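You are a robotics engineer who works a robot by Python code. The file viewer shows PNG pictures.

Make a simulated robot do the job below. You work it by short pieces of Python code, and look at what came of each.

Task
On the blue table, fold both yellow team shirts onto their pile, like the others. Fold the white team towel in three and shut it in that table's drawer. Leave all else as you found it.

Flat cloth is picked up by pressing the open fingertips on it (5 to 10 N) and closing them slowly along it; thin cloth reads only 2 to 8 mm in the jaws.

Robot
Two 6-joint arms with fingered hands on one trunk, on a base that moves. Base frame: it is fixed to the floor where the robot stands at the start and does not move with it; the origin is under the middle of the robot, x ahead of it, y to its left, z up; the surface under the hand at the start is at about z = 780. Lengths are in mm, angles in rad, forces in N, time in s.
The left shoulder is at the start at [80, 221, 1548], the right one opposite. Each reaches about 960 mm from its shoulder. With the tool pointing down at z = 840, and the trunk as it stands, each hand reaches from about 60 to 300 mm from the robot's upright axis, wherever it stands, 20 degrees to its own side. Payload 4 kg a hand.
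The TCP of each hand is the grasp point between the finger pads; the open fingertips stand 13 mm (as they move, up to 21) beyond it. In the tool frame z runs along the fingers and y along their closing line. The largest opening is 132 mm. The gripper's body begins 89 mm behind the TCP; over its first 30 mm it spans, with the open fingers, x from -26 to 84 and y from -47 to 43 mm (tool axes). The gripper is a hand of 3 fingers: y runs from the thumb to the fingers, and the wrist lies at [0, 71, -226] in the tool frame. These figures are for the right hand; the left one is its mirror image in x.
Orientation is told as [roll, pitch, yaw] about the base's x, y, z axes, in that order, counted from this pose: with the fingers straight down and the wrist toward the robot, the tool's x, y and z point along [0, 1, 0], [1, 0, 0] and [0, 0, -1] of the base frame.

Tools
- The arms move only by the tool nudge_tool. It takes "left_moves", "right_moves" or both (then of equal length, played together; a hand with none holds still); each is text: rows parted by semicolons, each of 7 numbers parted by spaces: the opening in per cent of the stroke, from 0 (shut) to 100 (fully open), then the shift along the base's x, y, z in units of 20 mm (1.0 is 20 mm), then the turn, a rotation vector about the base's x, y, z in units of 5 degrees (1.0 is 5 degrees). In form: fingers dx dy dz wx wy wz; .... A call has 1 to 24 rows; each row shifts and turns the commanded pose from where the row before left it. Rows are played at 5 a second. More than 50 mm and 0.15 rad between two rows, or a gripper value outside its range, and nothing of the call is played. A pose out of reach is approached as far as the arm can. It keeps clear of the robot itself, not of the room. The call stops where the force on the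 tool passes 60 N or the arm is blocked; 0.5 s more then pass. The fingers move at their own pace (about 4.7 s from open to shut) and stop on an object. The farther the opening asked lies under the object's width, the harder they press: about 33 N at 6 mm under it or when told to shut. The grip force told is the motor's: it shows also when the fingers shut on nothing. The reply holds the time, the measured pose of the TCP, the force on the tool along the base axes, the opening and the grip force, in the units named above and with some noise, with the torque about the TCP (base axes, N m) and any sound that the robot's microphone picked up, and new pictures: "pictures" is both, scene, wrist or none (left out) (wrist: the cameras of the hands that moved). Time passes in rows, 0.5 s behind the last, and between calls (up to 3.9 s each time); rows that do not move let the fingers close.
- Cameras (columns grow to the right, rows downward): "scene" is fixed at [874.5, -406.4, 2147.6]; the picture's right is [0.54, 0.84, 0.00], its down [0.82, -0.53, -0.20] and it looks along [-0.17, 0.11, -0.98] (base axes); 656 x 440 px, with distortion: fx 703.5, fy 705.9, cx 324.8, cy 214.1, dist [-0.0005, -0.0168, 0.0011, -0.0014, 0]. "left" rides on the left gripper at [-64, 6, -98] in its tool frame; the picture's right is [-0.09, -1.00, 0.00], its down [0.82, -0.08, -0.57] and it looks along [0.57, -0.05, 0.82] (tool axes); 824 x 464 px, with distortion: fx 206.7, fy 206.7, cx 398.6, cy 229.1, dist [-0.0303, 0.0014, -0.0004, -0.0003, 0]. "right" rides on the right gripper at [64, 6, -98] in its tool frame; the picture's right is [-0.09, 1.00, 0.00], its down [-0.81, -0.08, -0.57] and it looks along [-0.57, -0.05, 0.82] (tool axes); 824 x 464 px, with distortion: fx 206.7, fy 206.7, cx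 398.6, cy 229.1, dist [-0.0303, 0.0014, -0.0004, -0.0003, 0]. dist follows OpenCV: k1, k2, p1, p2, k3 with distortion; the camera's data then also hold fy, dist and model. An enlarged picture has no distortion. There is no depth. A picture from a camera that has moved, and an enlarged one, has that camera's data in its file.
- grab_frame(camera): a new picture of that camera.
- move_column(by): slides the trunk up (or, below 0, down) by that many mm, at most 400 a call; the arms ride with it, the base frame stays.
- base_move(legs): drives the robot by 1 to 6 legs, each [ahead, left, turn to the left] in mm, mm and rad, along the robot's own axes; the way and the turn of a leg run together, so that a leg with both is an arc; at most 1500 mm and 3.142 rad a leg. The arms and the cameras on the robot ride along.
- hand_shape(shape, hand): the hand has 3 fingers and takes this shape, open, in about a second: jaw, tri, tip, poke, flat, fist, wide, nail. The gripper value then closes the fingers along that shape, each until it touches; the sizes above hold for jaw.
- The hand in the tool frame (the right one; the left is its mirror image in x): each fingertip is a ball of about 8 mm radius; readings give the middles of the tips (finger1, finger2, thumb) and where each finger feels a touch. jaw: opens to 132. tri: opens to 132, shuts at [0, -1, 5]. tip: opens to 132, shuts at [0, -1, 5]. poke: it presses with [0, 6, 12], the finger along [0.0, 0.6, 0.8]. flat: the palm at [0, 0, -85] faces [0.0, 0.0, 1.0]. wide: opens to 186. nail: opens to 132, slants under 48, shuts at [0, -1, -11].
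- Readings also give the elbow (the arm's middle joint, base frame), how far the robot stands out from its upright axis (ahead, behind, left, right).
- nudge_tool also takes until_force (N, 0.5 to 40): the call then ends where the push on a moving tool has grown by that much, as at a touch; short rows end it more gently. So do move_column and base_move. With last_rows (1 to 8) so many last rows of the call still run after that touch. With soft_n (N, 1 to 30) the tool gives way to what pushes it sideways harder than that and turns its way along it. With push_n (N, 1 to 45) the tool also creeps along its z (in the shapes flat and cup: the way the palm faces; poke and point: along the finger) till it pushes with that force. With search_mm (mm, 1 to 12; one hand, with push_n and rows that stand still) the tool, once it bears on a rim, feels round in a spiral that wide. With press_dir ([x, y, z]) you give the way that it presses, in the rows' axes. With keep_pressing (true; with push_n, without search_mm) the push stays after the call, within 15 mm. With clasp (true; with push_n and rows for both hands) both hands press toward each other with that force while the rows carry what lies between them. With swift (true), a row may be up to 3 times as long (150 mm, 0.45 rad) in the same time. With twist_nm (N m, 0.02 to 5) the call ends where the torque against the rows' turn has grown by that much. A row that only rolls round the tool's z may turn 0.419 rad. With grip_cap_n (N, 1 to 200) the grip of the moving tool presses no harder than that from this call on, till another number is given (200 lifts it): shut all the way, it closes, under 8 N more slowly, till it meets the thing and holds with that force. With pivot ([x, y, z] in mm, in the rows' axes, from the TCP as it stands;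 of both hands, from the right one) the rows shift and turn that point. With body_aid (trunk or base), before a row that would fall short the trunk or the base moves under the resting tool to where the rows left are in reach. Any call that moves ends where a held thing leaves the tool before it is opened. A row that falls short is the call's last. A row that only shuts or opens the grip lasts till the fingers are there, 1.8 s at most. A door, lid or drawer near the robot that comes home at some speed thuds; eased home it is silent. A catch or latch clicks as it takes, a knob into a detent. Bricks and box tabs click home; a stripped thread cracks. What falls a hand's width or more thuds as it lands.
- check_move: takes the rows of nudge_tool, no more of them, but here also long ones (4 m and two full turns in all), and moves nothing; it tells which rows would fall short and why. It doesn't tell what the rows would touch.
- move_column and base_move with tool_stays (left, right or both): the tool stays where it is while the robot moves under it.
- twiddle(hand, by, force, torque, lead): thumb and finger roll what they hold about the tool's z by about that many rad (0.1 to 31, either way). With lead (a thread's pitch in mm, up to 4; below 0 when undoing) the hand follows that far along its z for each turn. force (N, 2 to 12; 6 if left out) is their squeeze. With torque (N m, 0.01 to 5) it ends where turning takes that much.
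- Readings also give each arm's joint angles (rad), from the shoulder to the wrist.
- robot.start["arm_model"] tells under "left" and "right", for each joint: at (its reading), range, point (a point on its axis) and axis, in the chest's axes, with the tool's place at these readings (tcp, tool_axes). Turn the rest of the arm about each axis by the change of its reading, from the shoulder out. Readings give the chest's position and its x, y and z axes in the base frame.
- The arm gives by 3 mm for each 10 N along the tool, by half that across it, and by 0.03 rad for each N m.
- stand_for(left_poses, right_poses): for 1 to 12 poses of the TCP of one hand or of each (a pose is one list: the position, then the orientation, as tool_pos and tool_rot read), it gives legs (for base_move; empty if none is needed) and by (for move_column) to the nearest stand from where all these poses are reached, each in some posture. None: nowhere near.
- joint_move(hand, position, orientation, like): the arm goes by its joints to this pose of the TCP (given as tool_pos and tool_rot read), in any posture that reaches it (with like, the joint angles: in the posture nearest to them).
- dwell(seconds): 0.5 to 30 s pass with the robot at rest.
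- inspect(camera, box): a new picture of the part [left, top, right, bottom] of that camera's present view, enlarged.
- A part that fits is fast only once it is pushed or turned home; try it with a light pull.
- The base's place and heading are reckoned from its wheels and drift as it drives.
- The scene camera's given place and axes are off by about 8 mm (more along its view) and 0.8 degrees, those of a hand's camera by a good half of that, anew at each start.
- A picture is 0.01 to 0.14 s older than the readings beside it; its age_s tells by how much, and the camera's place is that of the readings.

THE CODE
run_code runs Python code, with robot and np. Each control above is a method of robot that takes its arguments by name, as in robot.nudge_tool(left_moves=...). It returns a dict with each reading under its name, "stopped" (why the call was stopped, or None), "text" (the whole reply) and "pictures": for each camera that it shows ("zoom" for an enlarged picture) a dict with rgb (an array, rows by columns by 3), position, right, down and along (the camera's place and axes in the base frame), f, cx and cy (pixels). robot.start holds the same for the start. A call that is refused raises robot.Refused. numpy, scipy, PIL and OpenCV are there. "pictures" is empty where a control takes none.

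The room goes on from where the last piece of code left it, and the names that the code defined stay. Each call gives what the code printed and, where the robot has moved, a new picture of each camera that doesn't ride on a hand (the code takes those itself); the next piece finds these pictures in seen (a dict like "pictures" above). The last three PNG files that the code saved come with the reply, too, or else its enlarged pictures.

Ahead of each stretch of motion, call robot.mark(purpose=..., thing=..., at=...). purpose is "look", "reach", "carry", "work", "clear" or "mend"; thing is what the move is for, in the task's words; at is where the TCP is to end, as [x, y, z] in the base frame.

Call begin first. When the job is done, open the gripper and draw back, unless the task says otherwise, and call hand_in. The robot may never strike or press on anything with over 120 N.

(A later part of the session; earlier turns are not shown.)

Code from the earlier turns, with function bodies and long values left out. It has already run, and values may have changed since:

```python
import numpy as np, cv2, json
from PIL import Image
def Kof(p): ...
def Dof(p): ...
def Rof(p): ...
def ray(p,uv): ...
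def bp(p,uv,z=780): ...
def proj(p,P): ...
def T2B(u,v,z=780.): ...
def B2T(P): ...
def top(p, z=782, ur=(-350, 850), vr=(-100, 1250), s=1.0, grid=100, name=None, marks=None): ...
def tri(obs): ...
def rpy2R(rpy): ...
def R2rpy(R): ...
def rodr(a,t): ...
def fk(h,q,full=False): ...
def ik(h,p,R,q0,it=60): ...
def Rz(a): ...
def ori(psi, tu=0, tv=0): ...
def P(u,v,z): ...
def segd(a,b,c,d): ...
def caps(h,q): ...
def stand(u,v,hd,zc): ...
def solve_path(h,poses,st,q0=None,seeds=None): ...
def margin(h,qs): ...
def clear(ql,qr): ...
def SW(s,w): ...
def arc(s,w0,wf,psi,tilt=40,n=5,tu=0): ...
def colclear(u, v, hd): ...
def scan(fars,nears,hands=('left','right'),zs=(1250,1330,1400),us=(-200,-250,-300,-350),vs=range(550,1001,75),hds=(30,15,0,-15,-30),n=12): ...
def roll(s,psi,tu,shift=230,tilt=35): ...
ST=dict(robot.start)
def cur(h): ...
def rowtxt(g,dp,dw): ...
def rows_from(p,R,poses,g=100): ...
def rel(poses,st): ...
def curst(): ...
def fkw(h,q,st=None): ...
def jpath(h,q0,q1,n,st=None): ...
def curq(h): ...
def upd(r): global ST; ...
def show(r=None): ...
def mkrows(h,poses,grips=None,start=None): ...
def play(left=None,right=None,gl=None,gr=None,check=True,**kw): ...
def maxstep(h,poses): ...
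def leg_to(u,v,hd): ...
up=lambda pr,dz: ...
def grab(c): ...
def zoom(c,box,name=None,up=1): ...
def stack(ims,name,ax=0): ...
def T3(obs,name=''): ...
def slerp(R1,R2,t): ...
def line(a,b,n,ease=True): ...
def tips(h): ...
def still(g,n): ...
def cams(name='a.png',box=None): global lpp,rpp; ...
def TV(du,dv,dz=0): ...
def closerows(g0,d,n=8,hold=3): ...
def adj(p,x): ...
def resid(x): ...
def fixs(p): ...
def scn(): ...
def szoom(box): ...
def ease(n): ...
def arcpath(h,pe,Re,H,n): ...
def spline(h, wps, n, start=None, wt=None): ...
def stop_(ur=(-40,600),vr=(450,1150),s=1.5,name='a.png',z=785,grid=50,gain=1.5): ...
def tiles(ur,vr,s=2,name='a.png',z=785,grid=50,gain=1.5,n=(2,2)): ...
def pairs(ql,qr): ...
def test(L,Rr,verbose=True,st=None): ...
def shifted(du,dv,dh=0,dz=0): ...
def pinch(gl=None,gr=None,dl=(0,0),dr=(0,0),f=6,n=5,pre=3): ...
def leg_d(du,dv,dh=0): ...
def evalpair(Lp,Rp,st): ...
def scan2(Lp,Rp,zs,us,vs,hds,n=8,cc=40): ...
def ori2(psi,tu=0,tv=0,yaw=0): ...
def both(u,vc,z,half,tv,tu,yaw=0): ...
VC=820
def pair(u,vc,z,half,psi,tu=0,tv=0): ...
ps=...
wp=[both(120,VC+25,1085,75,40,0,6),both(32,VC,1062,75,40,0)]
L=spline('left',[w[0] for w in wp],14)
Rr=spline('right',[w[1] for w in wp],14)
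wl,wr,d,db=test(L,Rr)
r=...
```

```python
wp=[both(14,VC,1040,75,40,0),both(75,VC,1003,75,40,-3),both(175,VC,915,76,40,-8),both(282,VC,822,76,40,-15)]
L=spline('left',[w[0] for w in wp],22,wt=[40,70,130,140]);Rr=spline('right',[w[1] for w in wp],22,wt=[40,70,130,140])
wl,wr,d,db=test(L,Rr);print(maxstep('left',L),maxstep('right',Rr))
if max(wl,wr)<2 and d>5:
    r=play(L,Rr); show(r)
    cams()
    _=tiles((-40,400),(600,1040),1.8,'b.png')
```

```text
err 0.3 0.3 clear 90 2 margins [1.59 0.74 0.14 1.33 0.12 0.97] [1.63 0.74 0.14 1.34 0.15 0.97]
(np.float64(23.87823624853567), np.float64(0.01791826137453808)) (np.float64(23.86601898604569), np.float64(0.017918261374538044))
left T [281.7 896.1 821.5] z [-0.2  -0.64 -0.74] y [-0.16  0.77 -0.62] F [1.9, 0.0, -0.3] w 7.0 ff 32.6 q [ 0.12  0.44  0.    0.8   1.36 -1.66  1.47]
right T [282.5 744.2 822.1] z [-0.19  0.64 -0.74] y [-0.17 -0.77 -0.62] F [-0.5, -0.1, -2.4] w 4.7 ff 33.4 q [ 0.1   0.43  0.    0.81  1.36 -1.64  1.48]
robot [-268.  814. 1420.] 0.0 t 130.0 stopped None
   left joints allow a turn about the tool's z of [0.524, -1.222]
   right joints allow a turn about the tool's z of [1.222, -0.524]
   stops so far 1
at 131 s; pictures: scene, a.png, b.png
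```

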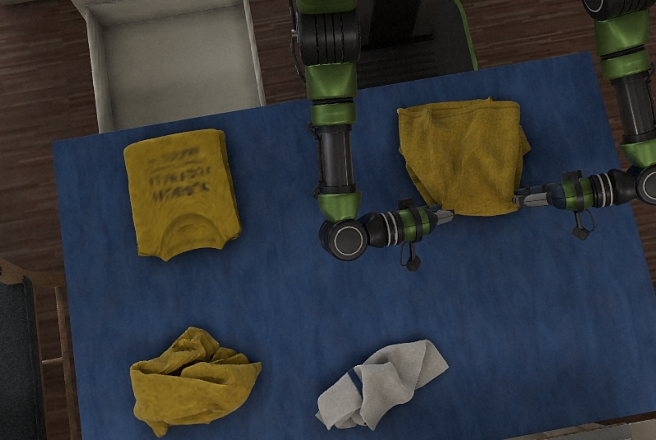

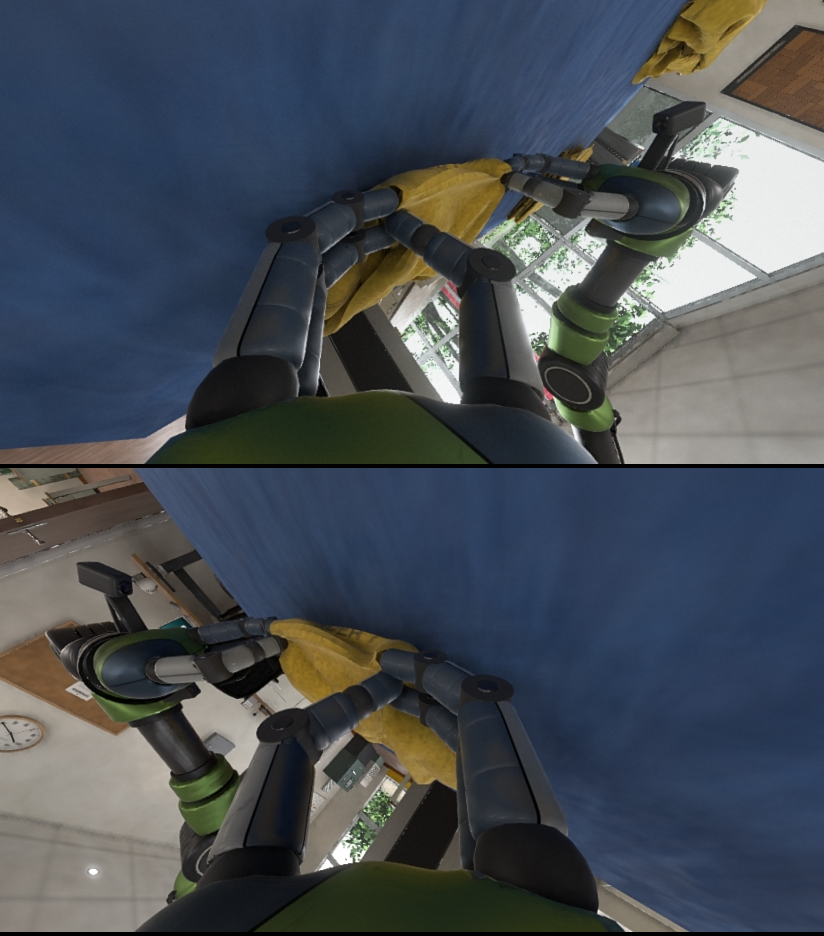

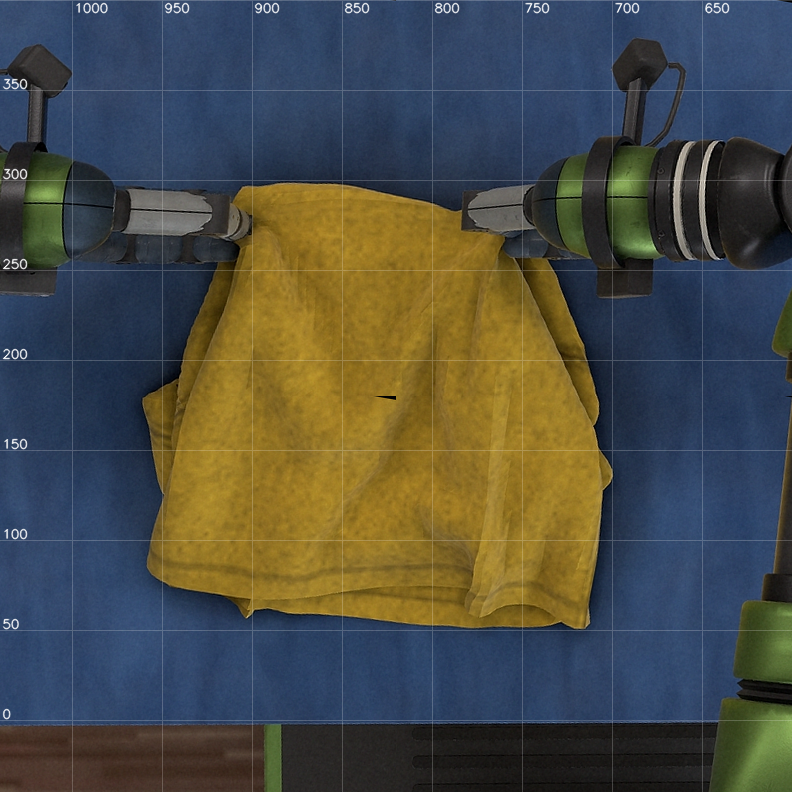

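```python
Lp=[(P(98,932,798),ori2(100)),(P(190,930,900),ori2(100)),(P(290,925,1000),ori2(100,5)),(P(400,928,905),ori2(100,5)),(P(497,930,812),ori2(100,5))]
Rp=[(P(80,735,798),ori2(-100)),(P(180,733,900),ori2(-100)),(P(285,730,1000),ori2(-100,5)),(P(400,730,905),ori2(-100,5)),(P(500,730,812),ori2(-100,5))]
scan2(Lp,Rp,(1330,1360,1390,1420),(-170,-190,-210,-230,-268),(825,),(0,),n=10)
# later: left flap and right flap with the neck toward the robot
def tri_path(u,v0,v1,psi,tu=0,tilt=35):
    H=abs(v1-v0)/2; sg=np.sign(v0-v1)
    return [(P(u,v0,797),ori(psi,tu,0)),(P(u,(v0+v1)/2,797+H),ori(psi,tu,sg*tilt*.5)),(P(u,v1,815),ori(psi,tu,sg*tilt))]
print('left flap: far=left');scan({(p,t):tri_path(515,985,860,p,t) for p in (90,120,-90) for t in (0,8)},{(p,0):tri_path(175,1080,790,p) for p in (90,-90,-120)},hands=('left','right'),zs=(1360,),us=(-190,-250),vs=(825,950,1075),hds=(0,-20,-40),n=5)
print('left flap: far=right');scan({(p,t):tri_path(515,985,860,p,t) for p in (90,-120,-90) for t in (0,8)},{(p,0):tri_path(175,1080,790,p) for p in (90,-90,120)},hands=('right','left'),zs=(1360,),us=(-130,-190,-250),vs=(700,825,950,1075),hds=(0,20,40),n=5)
```

```text
(54, 1420, -190, 825, 0, 85, 40, np.float64(0.18))
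(42, 1390, -210, 825, 0, 85, 40, np.float64(0.14))
(39, 1420, -170, 825, 0, 85, 40, np.float64(0.13))
(36, 1420, -210, 825, 0, 85, 40, np.float64(0.12))
(33, 1390, -190, 825, 0, 85, 40, np.float64(0.11))
(27, 1360, -230, 825, 0, 85, 41, np.float64(0.09))
(21, 1360, -210, 825, 0, 85, 40, np.float64(0.07))
(21, 1390, -230, 825, 0, 85, 41, np.float64(0.07))
(18, 1390, -170, 825, 0, 85, 40, np.float64(0.06))
(12, 1360, -190, 825, 0, 85, 40, np.float64(0.04))
left flap: far=left
(-4, 1360, -190, 1075, -40, (90, 8), (-120, 0), -4, -19, np.float64(0.26))
(-6, 1360, -190, 1075, -40, (120, 8), (-120, 0), -6, -19, np.float64(0.22))
(-7, 1360, -190, 1075, -40, (120, 0), (-120, 0), -7, -19, np.float64(0.22))
(-26, 1360, -190, 950, -20, (90, 8), (-90, 0), -26, -11, np.float64(0.14))
(-29, 1360, -190, 950, -20, (120, 0), (-90, 0), -29, -11, np.float64(0.14))
left flap: far=right
(-41, 1360, -190, 950, 0, (-120, 0), (90, 0), -41, -1, np.float64(0.03))
(-42, 1360, -190, 825, 20, (-90, 0), (120, 0), -42, -33, np.float64(0.15))
(-43, 1360, -250, 950, 20, (-120, 0), (120, 0), -43, -17, np.float64(0.08))
(-44, 1360, -130, 1075, 0, (-90, 0), (90, 0), -44, -8, np.float64(0.01))
(-48, 1360, -130, 825, 20, (-120, 8), (120, 0), -48, -51, np.float64(-0.0))
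at 131 s; pictures: none, as the robot has not moved
```

```python
a=cur('left');b=cur('right')
hL=(P(98-78,932-11,880),ori2(100));hR=(P(80-78,738-11,880),ori2(-100))
hL=(P(60,925,885),ori2(100));hR=(P(50,730,885),ori2(-100))
L=[a]*3+spline('left',[(a[0]+TV(0,22,14),a[1]),(P(230,935,885),ori2(92,-8,-25)),hL],16,start=a)
Rr=[b]*3+spline('right',[(b[0]+TV(0,-22,14),b[1]),(P(230,712,885),ori2(-92,-8,25)),hR],16,start=b)
wl,wr,d,db=test(L,Rr);print(maxstep('left',L),maxstep('right',Rr))
robot.mark(purpose='mend',thing='flat yellow team shirt: take the hem to open the shirt out',at=[float(x) for x in P(98,932,798)])
g=[8,16,16]+[16]*16
r=play(L,Rr,g,g)
r=upd(robot.base_move(legs=[leg_to(-192,825,0)])); show(r)
cams()
stack([top(lpp,z=790,ur=(20,260),vr=(820,1000),s=3,grid=20),top(rpp,z=790,ur=(20,260),vr=(660,840),s=3,grid=20)],'b.png',1)
```

```text
err 0.2 0.3 clear 85 34 margins [1.69 0.78 0.36 1.51 0.24 0.99] [1.59 0.77 0.35 1.5  0.27 0.92]
(np.float64(20.430596947405547), np.float64(0.06752041228544688)) (np.float64(21.391203801650313), np.float64(0.06932370387362001))
left T [136.1 935.4 885.7] z [ 0.  0. -1.] y [-0.18  0.98  0.  ] F [0.2, 0.2, -0.3] w 19.8 ff 0.0 q [-0.18 -0.38  0.    2.22  0.65 -1.56  2.01]
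right T [126.3 741.5 884.9] z [-0.  0. -1.] y [-0.17 -0.99 -0.  ] F [-0.7, -0.4, 0.0] w 20.9 ff 0.1 q [-0.29 -0.38  0.    2.22  0.62 -1.5   2.09]
robot [-189.  827. 1420.] -0.3 t 139.1 stopped None
   stops so far 1
at 139 s; pictures: scene, a.png, b.png
```

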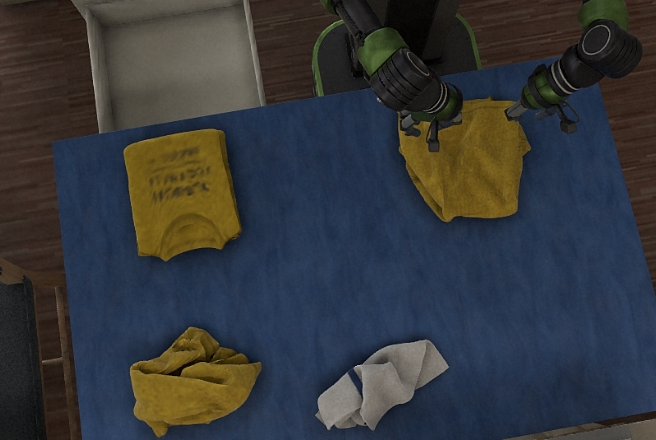

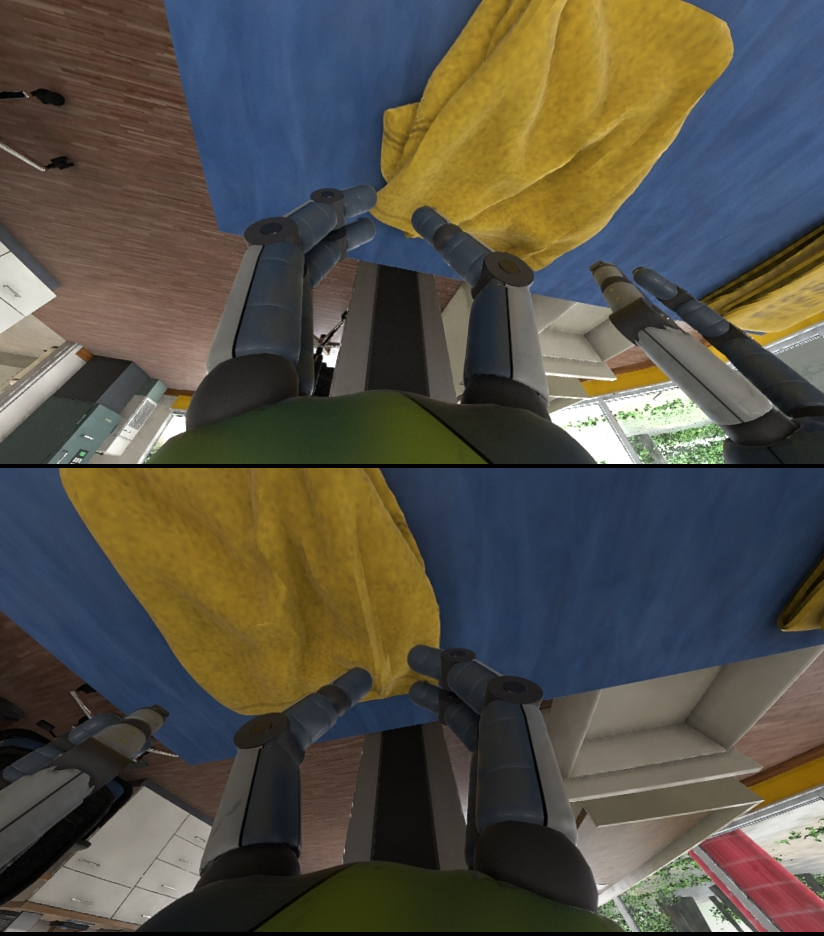

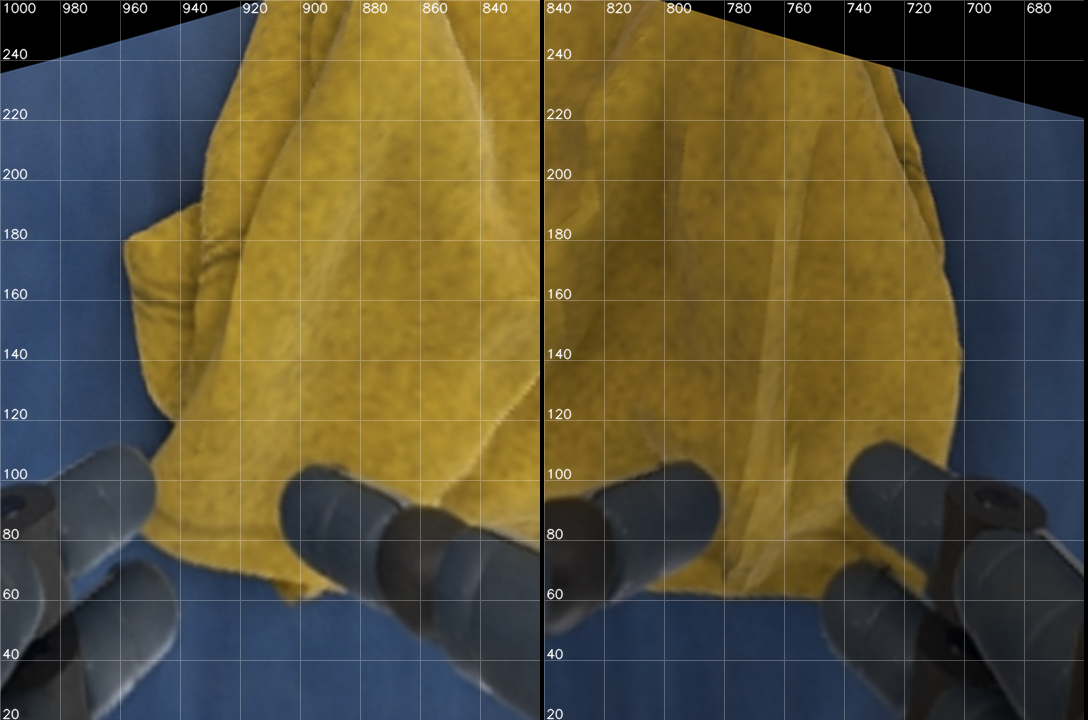

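```python
gL=(P(98,924,804),ori2(98)); gR=(P(102,731,804),ori2(-98))
L=spline('left',[up(gL,25),gL],7);Rr=spline('right',[up(gR,25),gR],7)
test(L,Rr)
r=play(L,Rr,16,16)
r=pinch(16,16,f=5,pre=4); show(r)
wp=[((P(108,924,830),ori2(98)),(P(112,731,830),ori2(-98))),((P(150,926,870),ori2(98)),(P(150,729,870),ori2(-98)))]
L=spline('left',[w[0] for w in wp],7);Rr=spline('right',[w[1] for w in wp],7)
r=play(L,Rr); show(r)
cams()
```

```text
err 0.2 0.4 clear 83 40 margins [1.61 0.69 0.36 2.2  0.47 0.99] [1.59 0.7  0.36 2.2  0.52 0.94]
left T [ 97.9 924.3 795.3] z [-0.  0. -1.] y [-0.14  0.99  0.  ] F [0.5, 1.6, 5.2] w 7.6 ff 33.4 q [-0.26 -0.47  0.    2.01  0.66 -1.3   1.87]
right T [102.3 731.2 793.6] z [ 0.  0. -1.] y [-0.14 -0.99  0.  ] F [-2.0, -1.5, 6.2] w 3.8 ff 33.1 q [-0.27 -0.45  0.    2.    0.66 -1.29  1.88]
robot [-189.  827. 1420.] -0.3 t 147.0 stopped None
   left_mean force [0.64, 0.7, 3.48]
   right_mean force [-0.97, -1.02, 2.98]
   left joints allow a turn about the tool's z of [1.047, -0.698]
   right joints allow a turn about the tool's z of [0.698, -1.047]
   stops so far 1
left T [149.7 925.8 868.5] z [-0.  0. -1.] y [-0.14  0.99  0.  ] F [0.2, 0.2, -1.2] w 7.0 ff 32.9 q [-0.2  -0.33  0.    2.13  0.65 -1.54  1.98]
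right T [149.5 728.3 868.1] z [-0.  0. -1.] y [-0.13 -0.99 -0.  ] F [-1.1, -0.6, -0.5] w 3.4 ff 33.1 q [-0.21 -0.33  0.    2.13  0.65 -1.54  1.98]
robot [-189.  827. 1420.] -0.3 t 149.9 stopped None
   left joints allow a turn about the tool's z of [0.698, -0.873]
   right joints allow a turn about the tool's z of [0.873, -0.698]
   stops so far 1
at 150 s; pictures: scene, a.png
```

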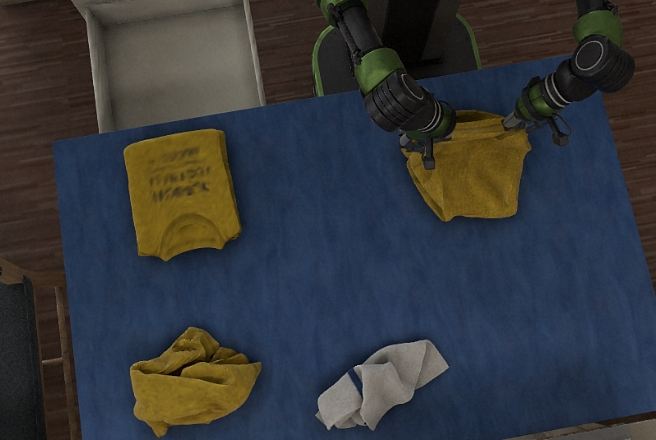

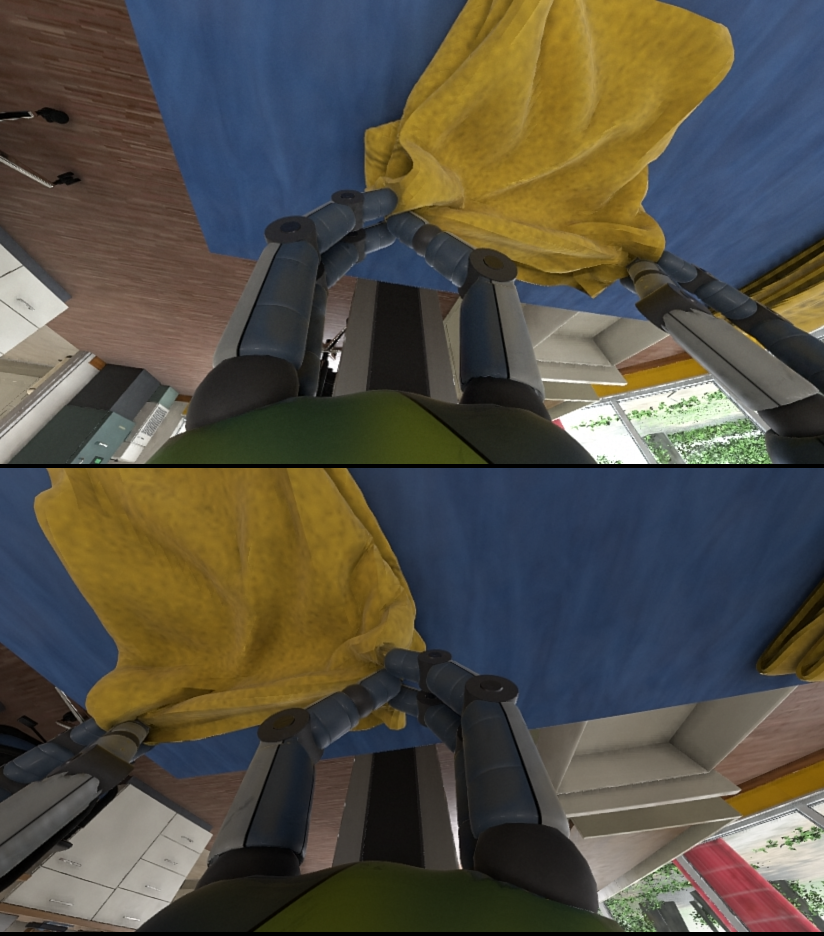

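```python
z3=szoom([380,80,560,230]); Image.fromarray(np.clip(z3['rgb']*1.5,0,255).astype(np.uint8)).resize((1115,755),Image.BICUBIC).save('a.png')
zl_=zoom('left',[340,100,720,330],'b.png',1.5); zr_=zoom('right',[60,100,480,300],'c.png',1.5)
```

```text
at 150 s; pictures: a.png, b.png, c.png
```

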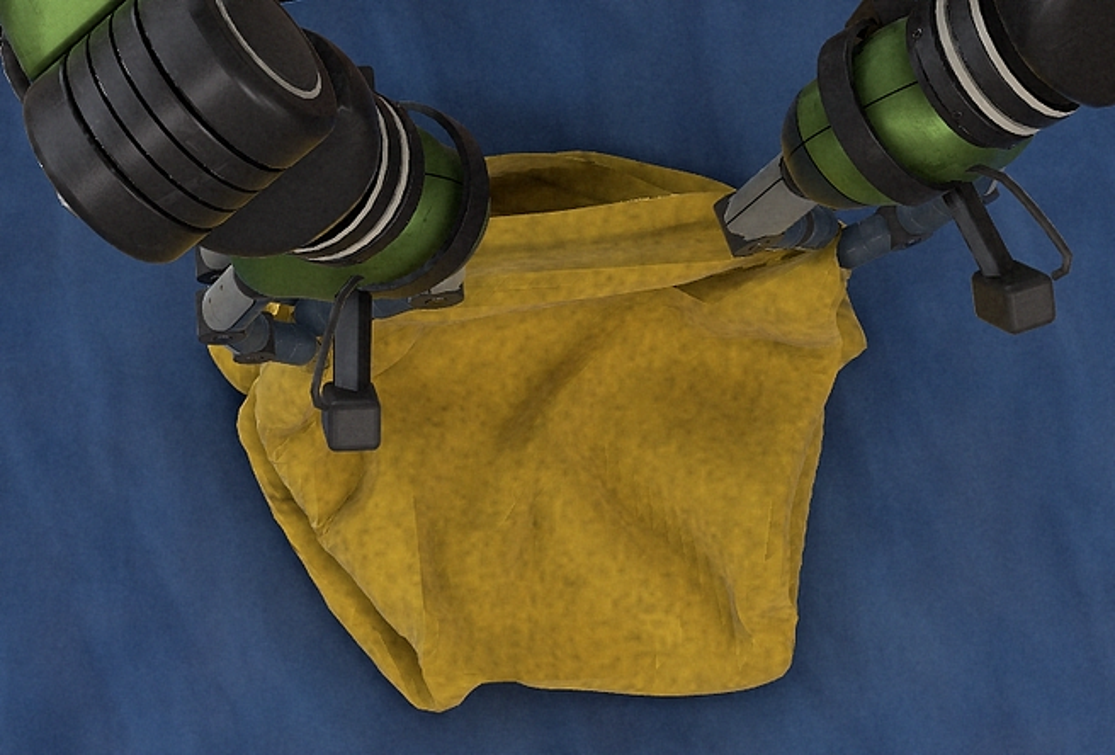

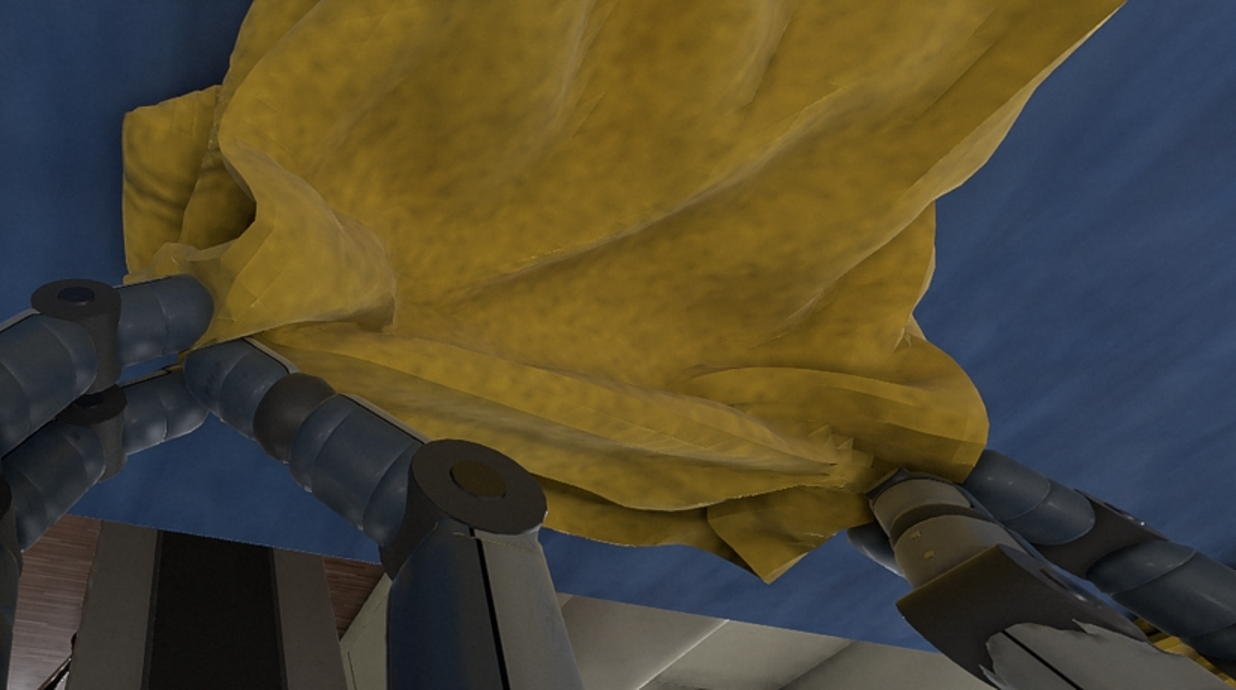

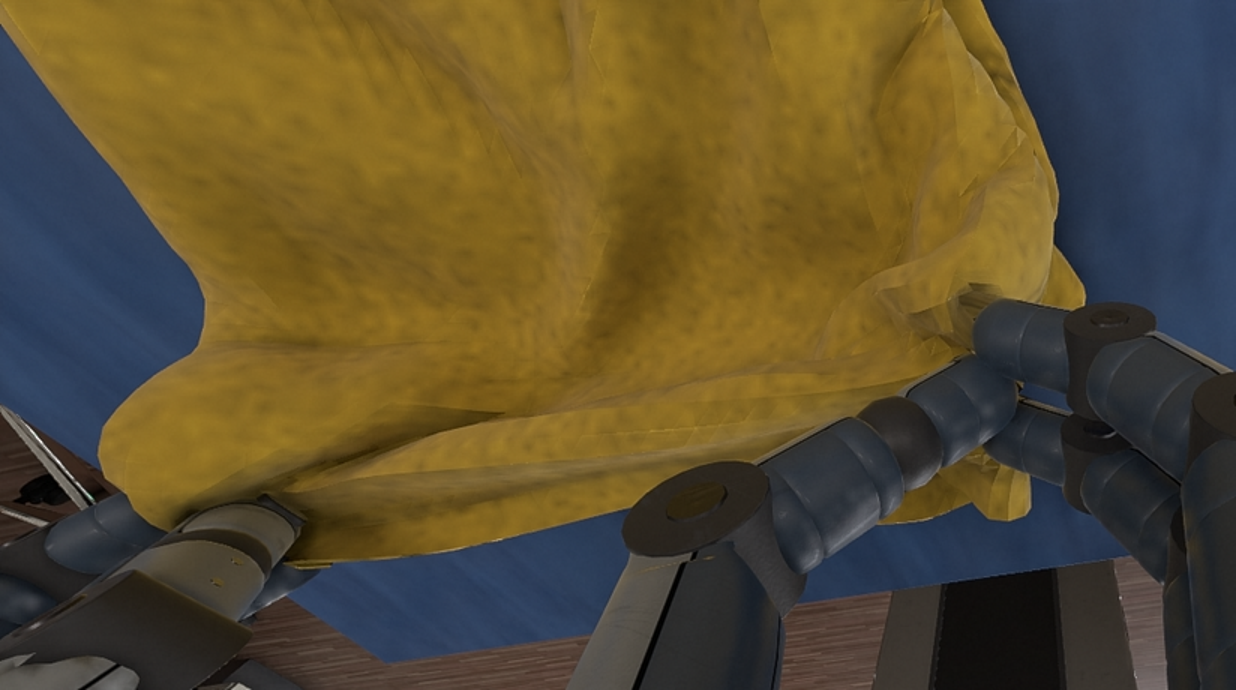

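```python
wp=[((P(215,926,930),ori2(98,2)),(P(215,728,930),ori2(-98,2))),((P(295,926,985),ori2(98,5)),(P(295,728,985),ori2(-98,5)))]
L=spline('left',[w[0] for w in wp],10);Rr=spline('right',[w[1] for w in wp],10)
test(L,Rr)
r=play(L,Rr); show(r)
cams()
```

```text
err 0.3 0.4 clear 88 39 margins [1.67 0.85 0.42 2.19 0.22 0.91] [1.67 0.86 0.43 2.19 0.22 0.91]
left T [295.9 925.7 984.3] z [ 0.09 -0.01 -1.  ] y [-0.14  0.99 -0.02] F [0.7, 0.2, -1.5] w 7.0 ff 33.0 q [-0.13  0.09  0.    2.07  0.68 -1.79  2.09]
right T [296.2 728.6 984.7] z [ 0.09 -0.01 -1.  ] y [-0.14 -0.99 -0.01] F [-0.2, -0.3, -0.6] w 3.2 ff 32.8 q [-0.15  0.1   0.    2.06  0.67 -1.79  2.1 ]
robot [-189.  827. 1420.] -0.3 t 153.0 stopped None
   left joints allow a turn about the tool's z of [0.349, -0.873]
   right joints allow a turn about the tool's z of [0.873, -0.349]
   stops so far 1
at 154 s; pictures: scene, a.png
```

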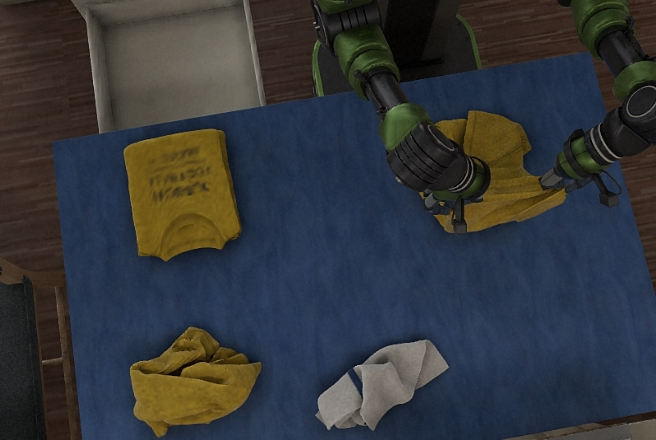

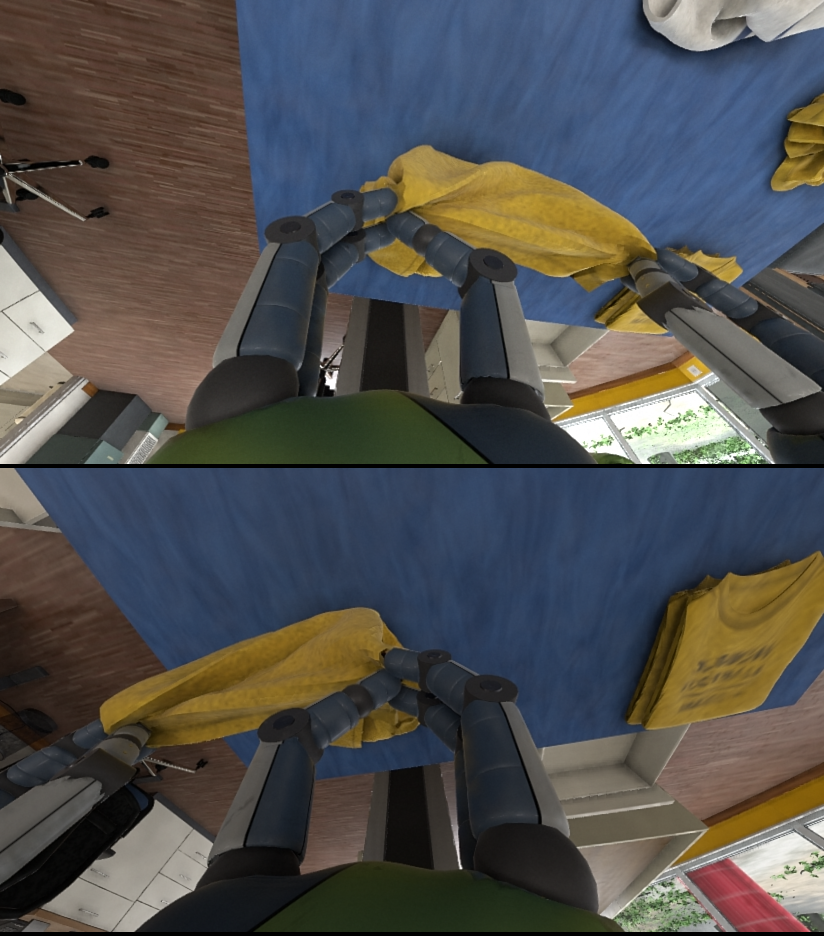

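```python
z3=szoom([400,90,580,245]); Image.fromarray(np.clip(z3['rgb']*1.5,0,255).astype(np.uint8)).resize((1115,755),Image.BICUBIC).save('a.png')
```

```text
at 154 s; pictures: a.png
```

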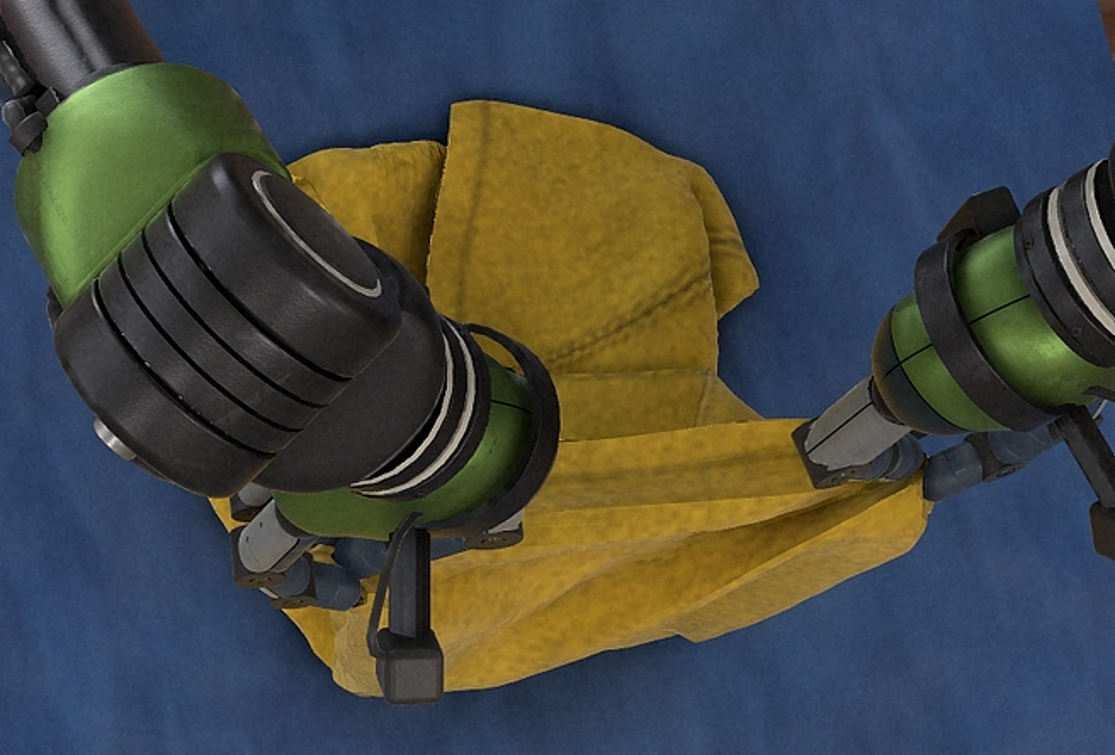

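```python
wp=[((P(395,928,905),ori2(98,4)),(P(395,726,905),ori2(-98,4))),((P(495,929,812),ori2(98,4)),(P(495,725,812),ori2(-98,4)))]
L=spline('left',[w[0] for w in wp],14);Rr=spline('right',[w[1] for w in wp],14)
L+=[L[-1]]*3;Rr+=[Rr[-1]]*3
test(L,Rr)
g=[0]*14+[8,16,16]
r=play(L,Rr,g,g); show(r)
wp=[((P(490,935,860),ori2(98,4)),(P(490,719,860),ori2(-98,4))),((P(330,1010,930),ori2(98,0)),(P(330,640,930),ori2(-98,0)))]
L=spline('left',[w[0] for w in wp],12);Rr=spline('right',[w[1] for w in wp],12)
robot.mark(purpose='mend',thing='flat yellow team shirt: take the sleeves to spread it',at=[float(x) for x in P(150,850,800)])
test(L,Rr)
r=play(L,Rr)
cams()
_=tiles((0,580),(600,1060),1.7,'b.png')
```

```text
err 0.3 0.3 clear 88 70 margins [1.74 1.26 0.55 2.14 0.24 0.93] [1.73 1.27 0.56 2.13 0.23 0.93]
left T [494.9 929.7 812.4] z [ 0.07  0.   -1.  ] y [-0.14  0.99 -0.01] F [0.4, 0.5, -0.1] w 20.0 ff 0.1 q [-0.08  0.61  0.    0.78  0.72 -1.24  1.58]
right T [494.4 724.6 811.8] z [ 0.08  0.   -1.  ] y [-0.14 -0.99 -0.01] F [-1.0, -0.4, 0.5] w 20.0 ff 0.0 q [-0.09  0.62  0.    0.78  0.72 -1.23  1.57]
robot [-189.  827. 1420.] -0.3 t 158.8 stopped None
   left_mean force [0.17, 0.47, -0.12]
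   right_mean force [-1.46, -0.29, 0.67]
   left joints allow a turn about the tool's z of [0.349, -1.047]
   right joints allow a turn about the tool's z of [1.047, -0.349]
   stops so far 1
err 0.3 0.3 clear 97 99 margins [1.79 1.33 0.77 2.14 0.17 1.12] [1.78 1.33 0.77 2.13 0.17 1.13]
at 163 s; pictures: scene, a.png, b.png
```

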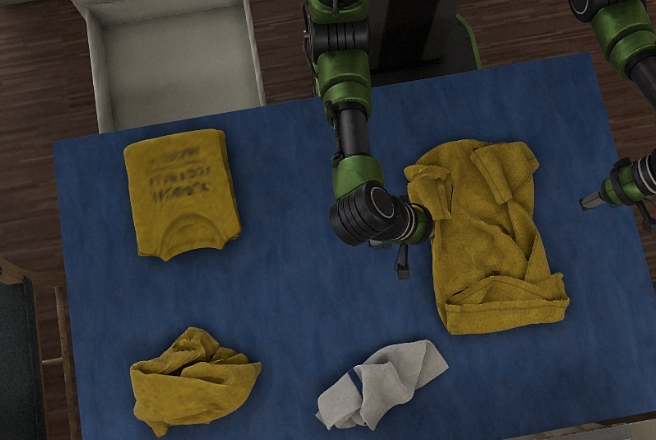

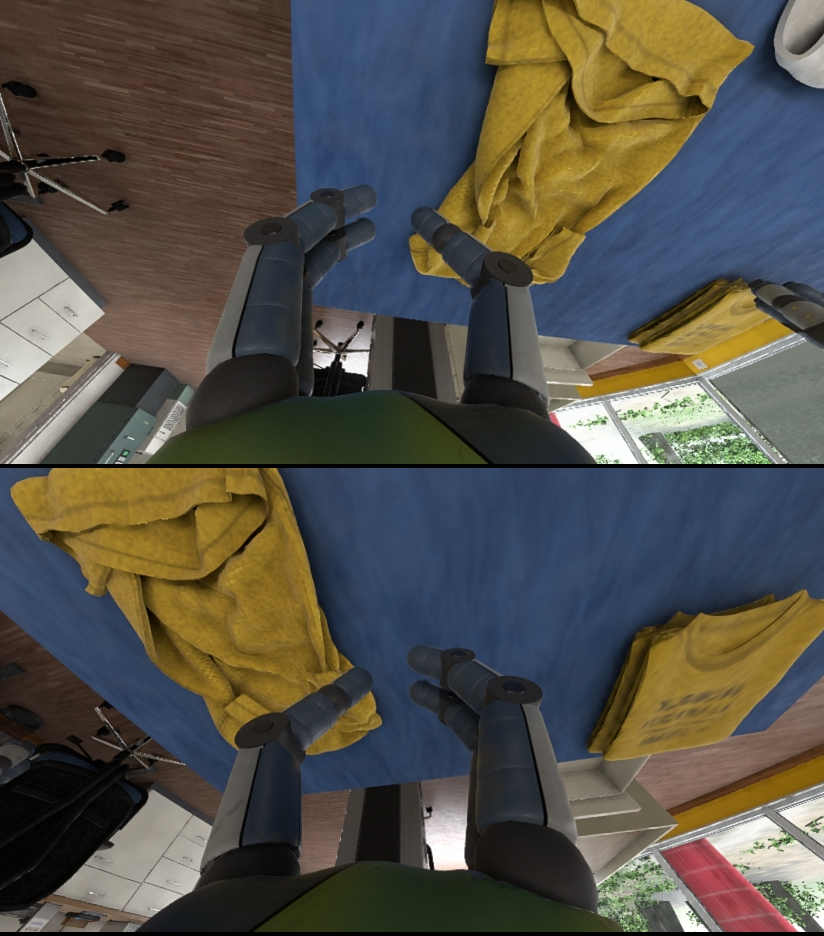

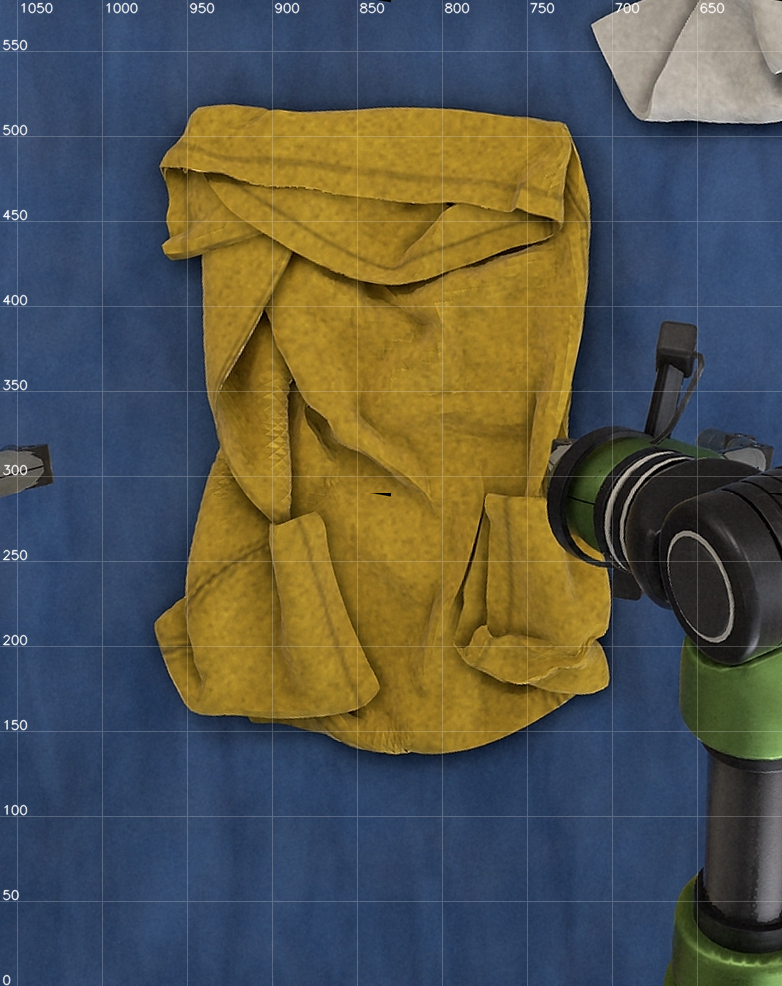

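```python
_=tiles((120,320),(680,980),4,'a.png',z=790,grid=20,n=(2,3))
_=tiles((380,540),(690,990),4,'b.png',z=790,grid=20,n=(2,3))
```

```text
at 163 s; pictures: a.png, b.png
```

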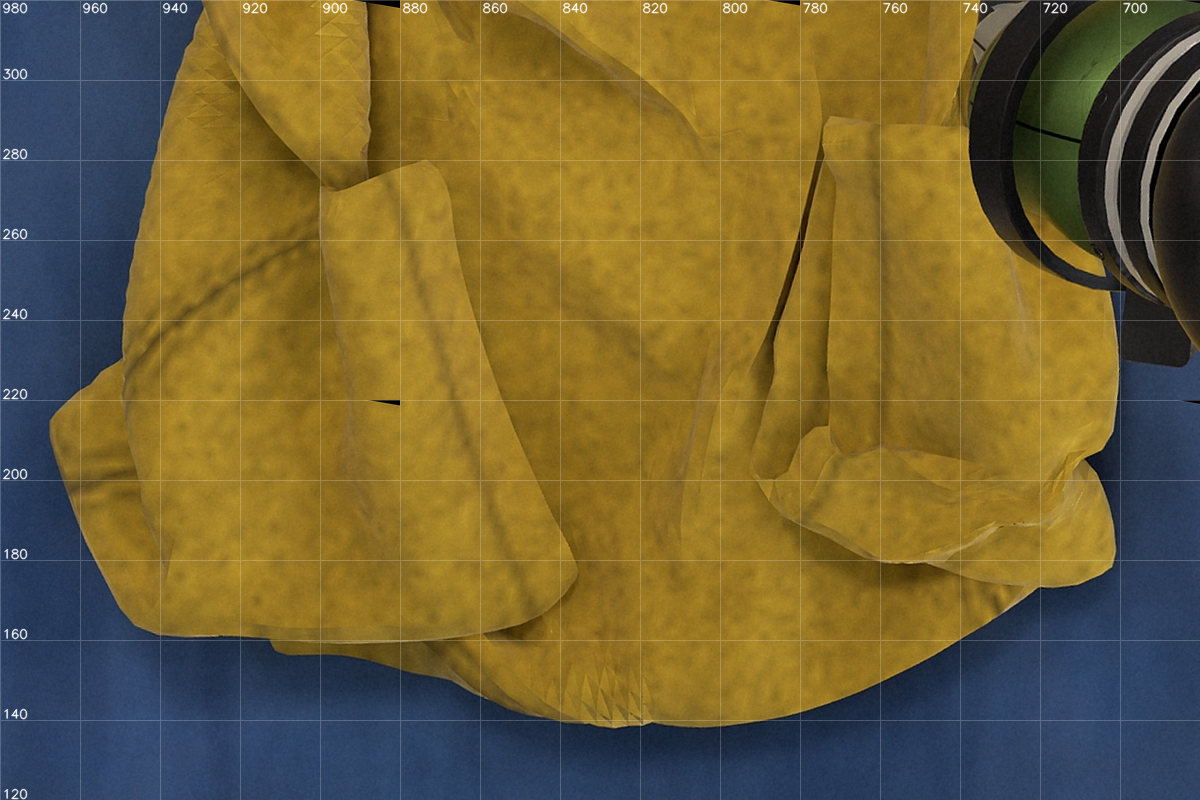

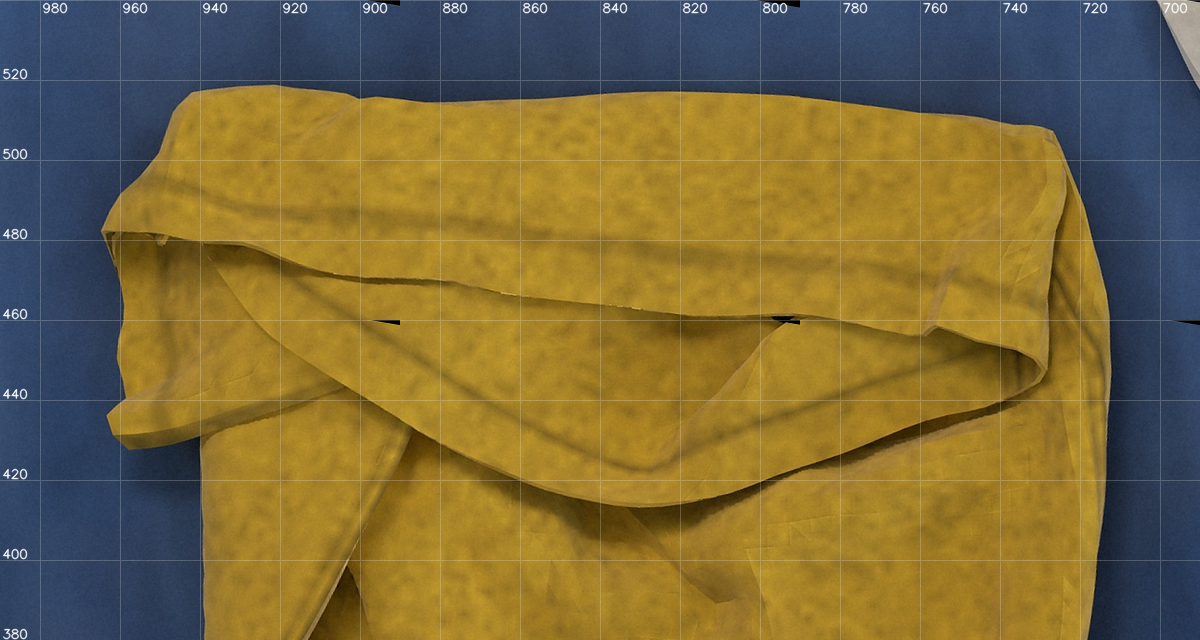

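```python
hL=(P(183,856,850),ori2(95));hR=(P(198,705,870),ori2(-95))
L=line(cur('left'),hL,10);Rr=line(cur('right'),hR,10)
test(L,Rr)
r=play(L,Rr); show(r)
cams()
stack([top(lpp,z=792,ur=(130,300),vr=(780,980),s=3,grid=20),top(rpp,z=792,ur=(130,300),vr=(660,860),s=3,grid=20)],'b.png',1)
```

```text
err 0.3 0.3 clear 43 37 margins [1.47 0.97 0.61 2.15 0.19 0.93] [1.77 0.96 0.54 2.13 0.17 1.12]
left T [182.1 856.5 850.5] z [-0. -0. -1.] y [-0.09  1.    0.  ] F [0.9, 0.5, -0.3] w 20.0 ff 0.1 q [-0.4  -0.19  0.    1.96  0.61 -1.43  2.08]
right T [198.7 704.6 869.7] z [-0. -0. -1.] y [-0.09 -1.    0.  ] F [-0.9, -0.1, -0.4] w 20.0 ff 0.0 q [-0.1  -0.2   0.    2.03  0.68 -1.66  1.88]
robot [-189.  827. 1420.] -0.3 t 166.0 stopped None
   left joints allow a turn about the tool's z of [0.873, -0.698]
   right joints allow a turn about the tool's z of [1.047, -0.524]
   stops so far 1
at 166 s; pictures: scene, a.png, b.png
```

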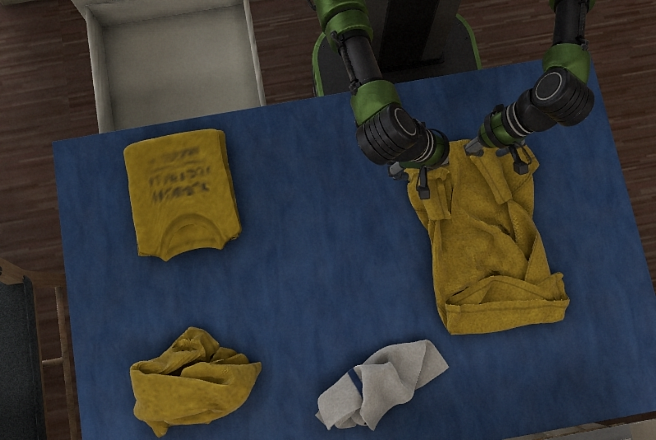

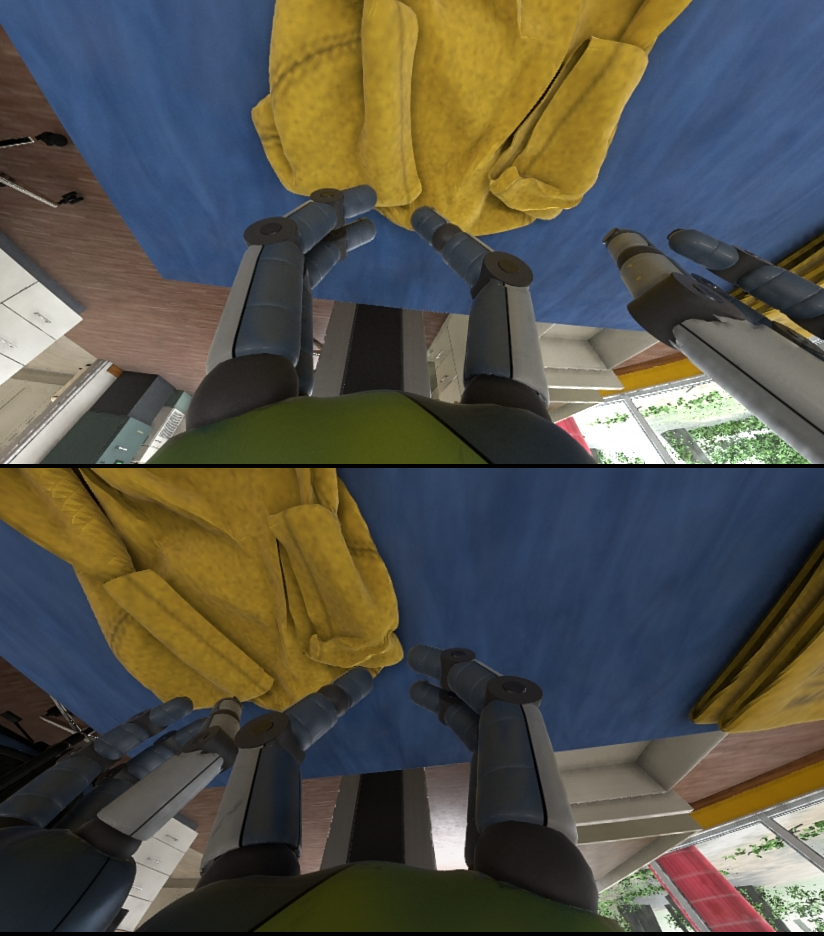

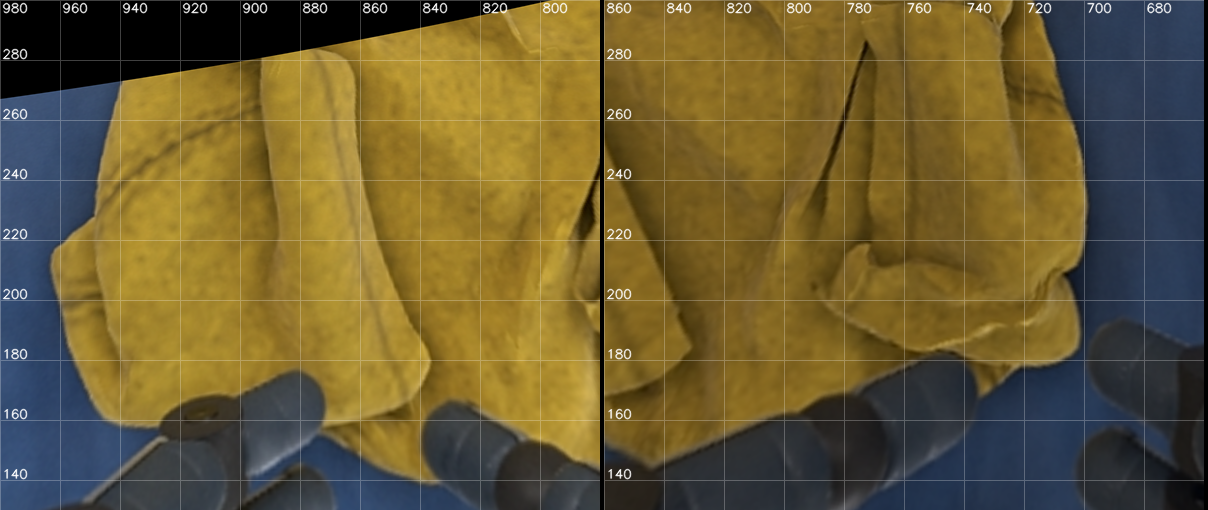

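```python
gL=(P(181,858,804),ori2(95))
r=play(line(cur('left'),gL,4),None,16)
r=pinch(gl=16,f=5,pre=4); print('left grip',ST['left_gripper_width'])
gR=(P(203,768,804),ori2(-95))
L=spline('left',[(P(180,868,835),ori2(95)),(P(176,930,868),ori2(95))],8)
Rr=[cur('right')]*1+spline('right',[(P(203,765,845),ori2(-95)),gR],7)
test(L,Rr)
r=play(L,Rr,0,16)
r=pinch(gr=16,f=5,pre=4); show(r)
cams()
```

```text
left grip 6.1
err 0.4 0.4 clear 13 37 margins [1.48 0.91 0.51 2.19 0.41 0.98] [1.58 0.97 0.55 2.18 0.35 1.03]
left T [175.5 930.2 866.6] z [ 0. -0. -1.] y [-0.08  1.   -0.  ] F [0.5, -0.1, -1.0] w 5.9 ff 32.8 q [-0.16 -0.26  0.    2.07  0.68 -1.6   1.91]
right T [202.7 768.6 794.3] z [ 0. -0. -1.] y [-0.09 -1.    0.  ] F [-1.3, -1.4, 5.7] w 8.1 ff 33.1 q [-0.3  -0.16  0.    1.78  0.65 -1.36  1.89]
robot [-189.  827. 1420.] -0.3 t 179.0 stopped None
   left_mean force [0.48, -0.05, -0.91]
   right_mean force [-1.0, -0.81, 3.09]
   right joints allow a turn about the tool's z of [0.873, -1.047]
   stops so far 1
at 179 s; pictures: scene, a.png
```

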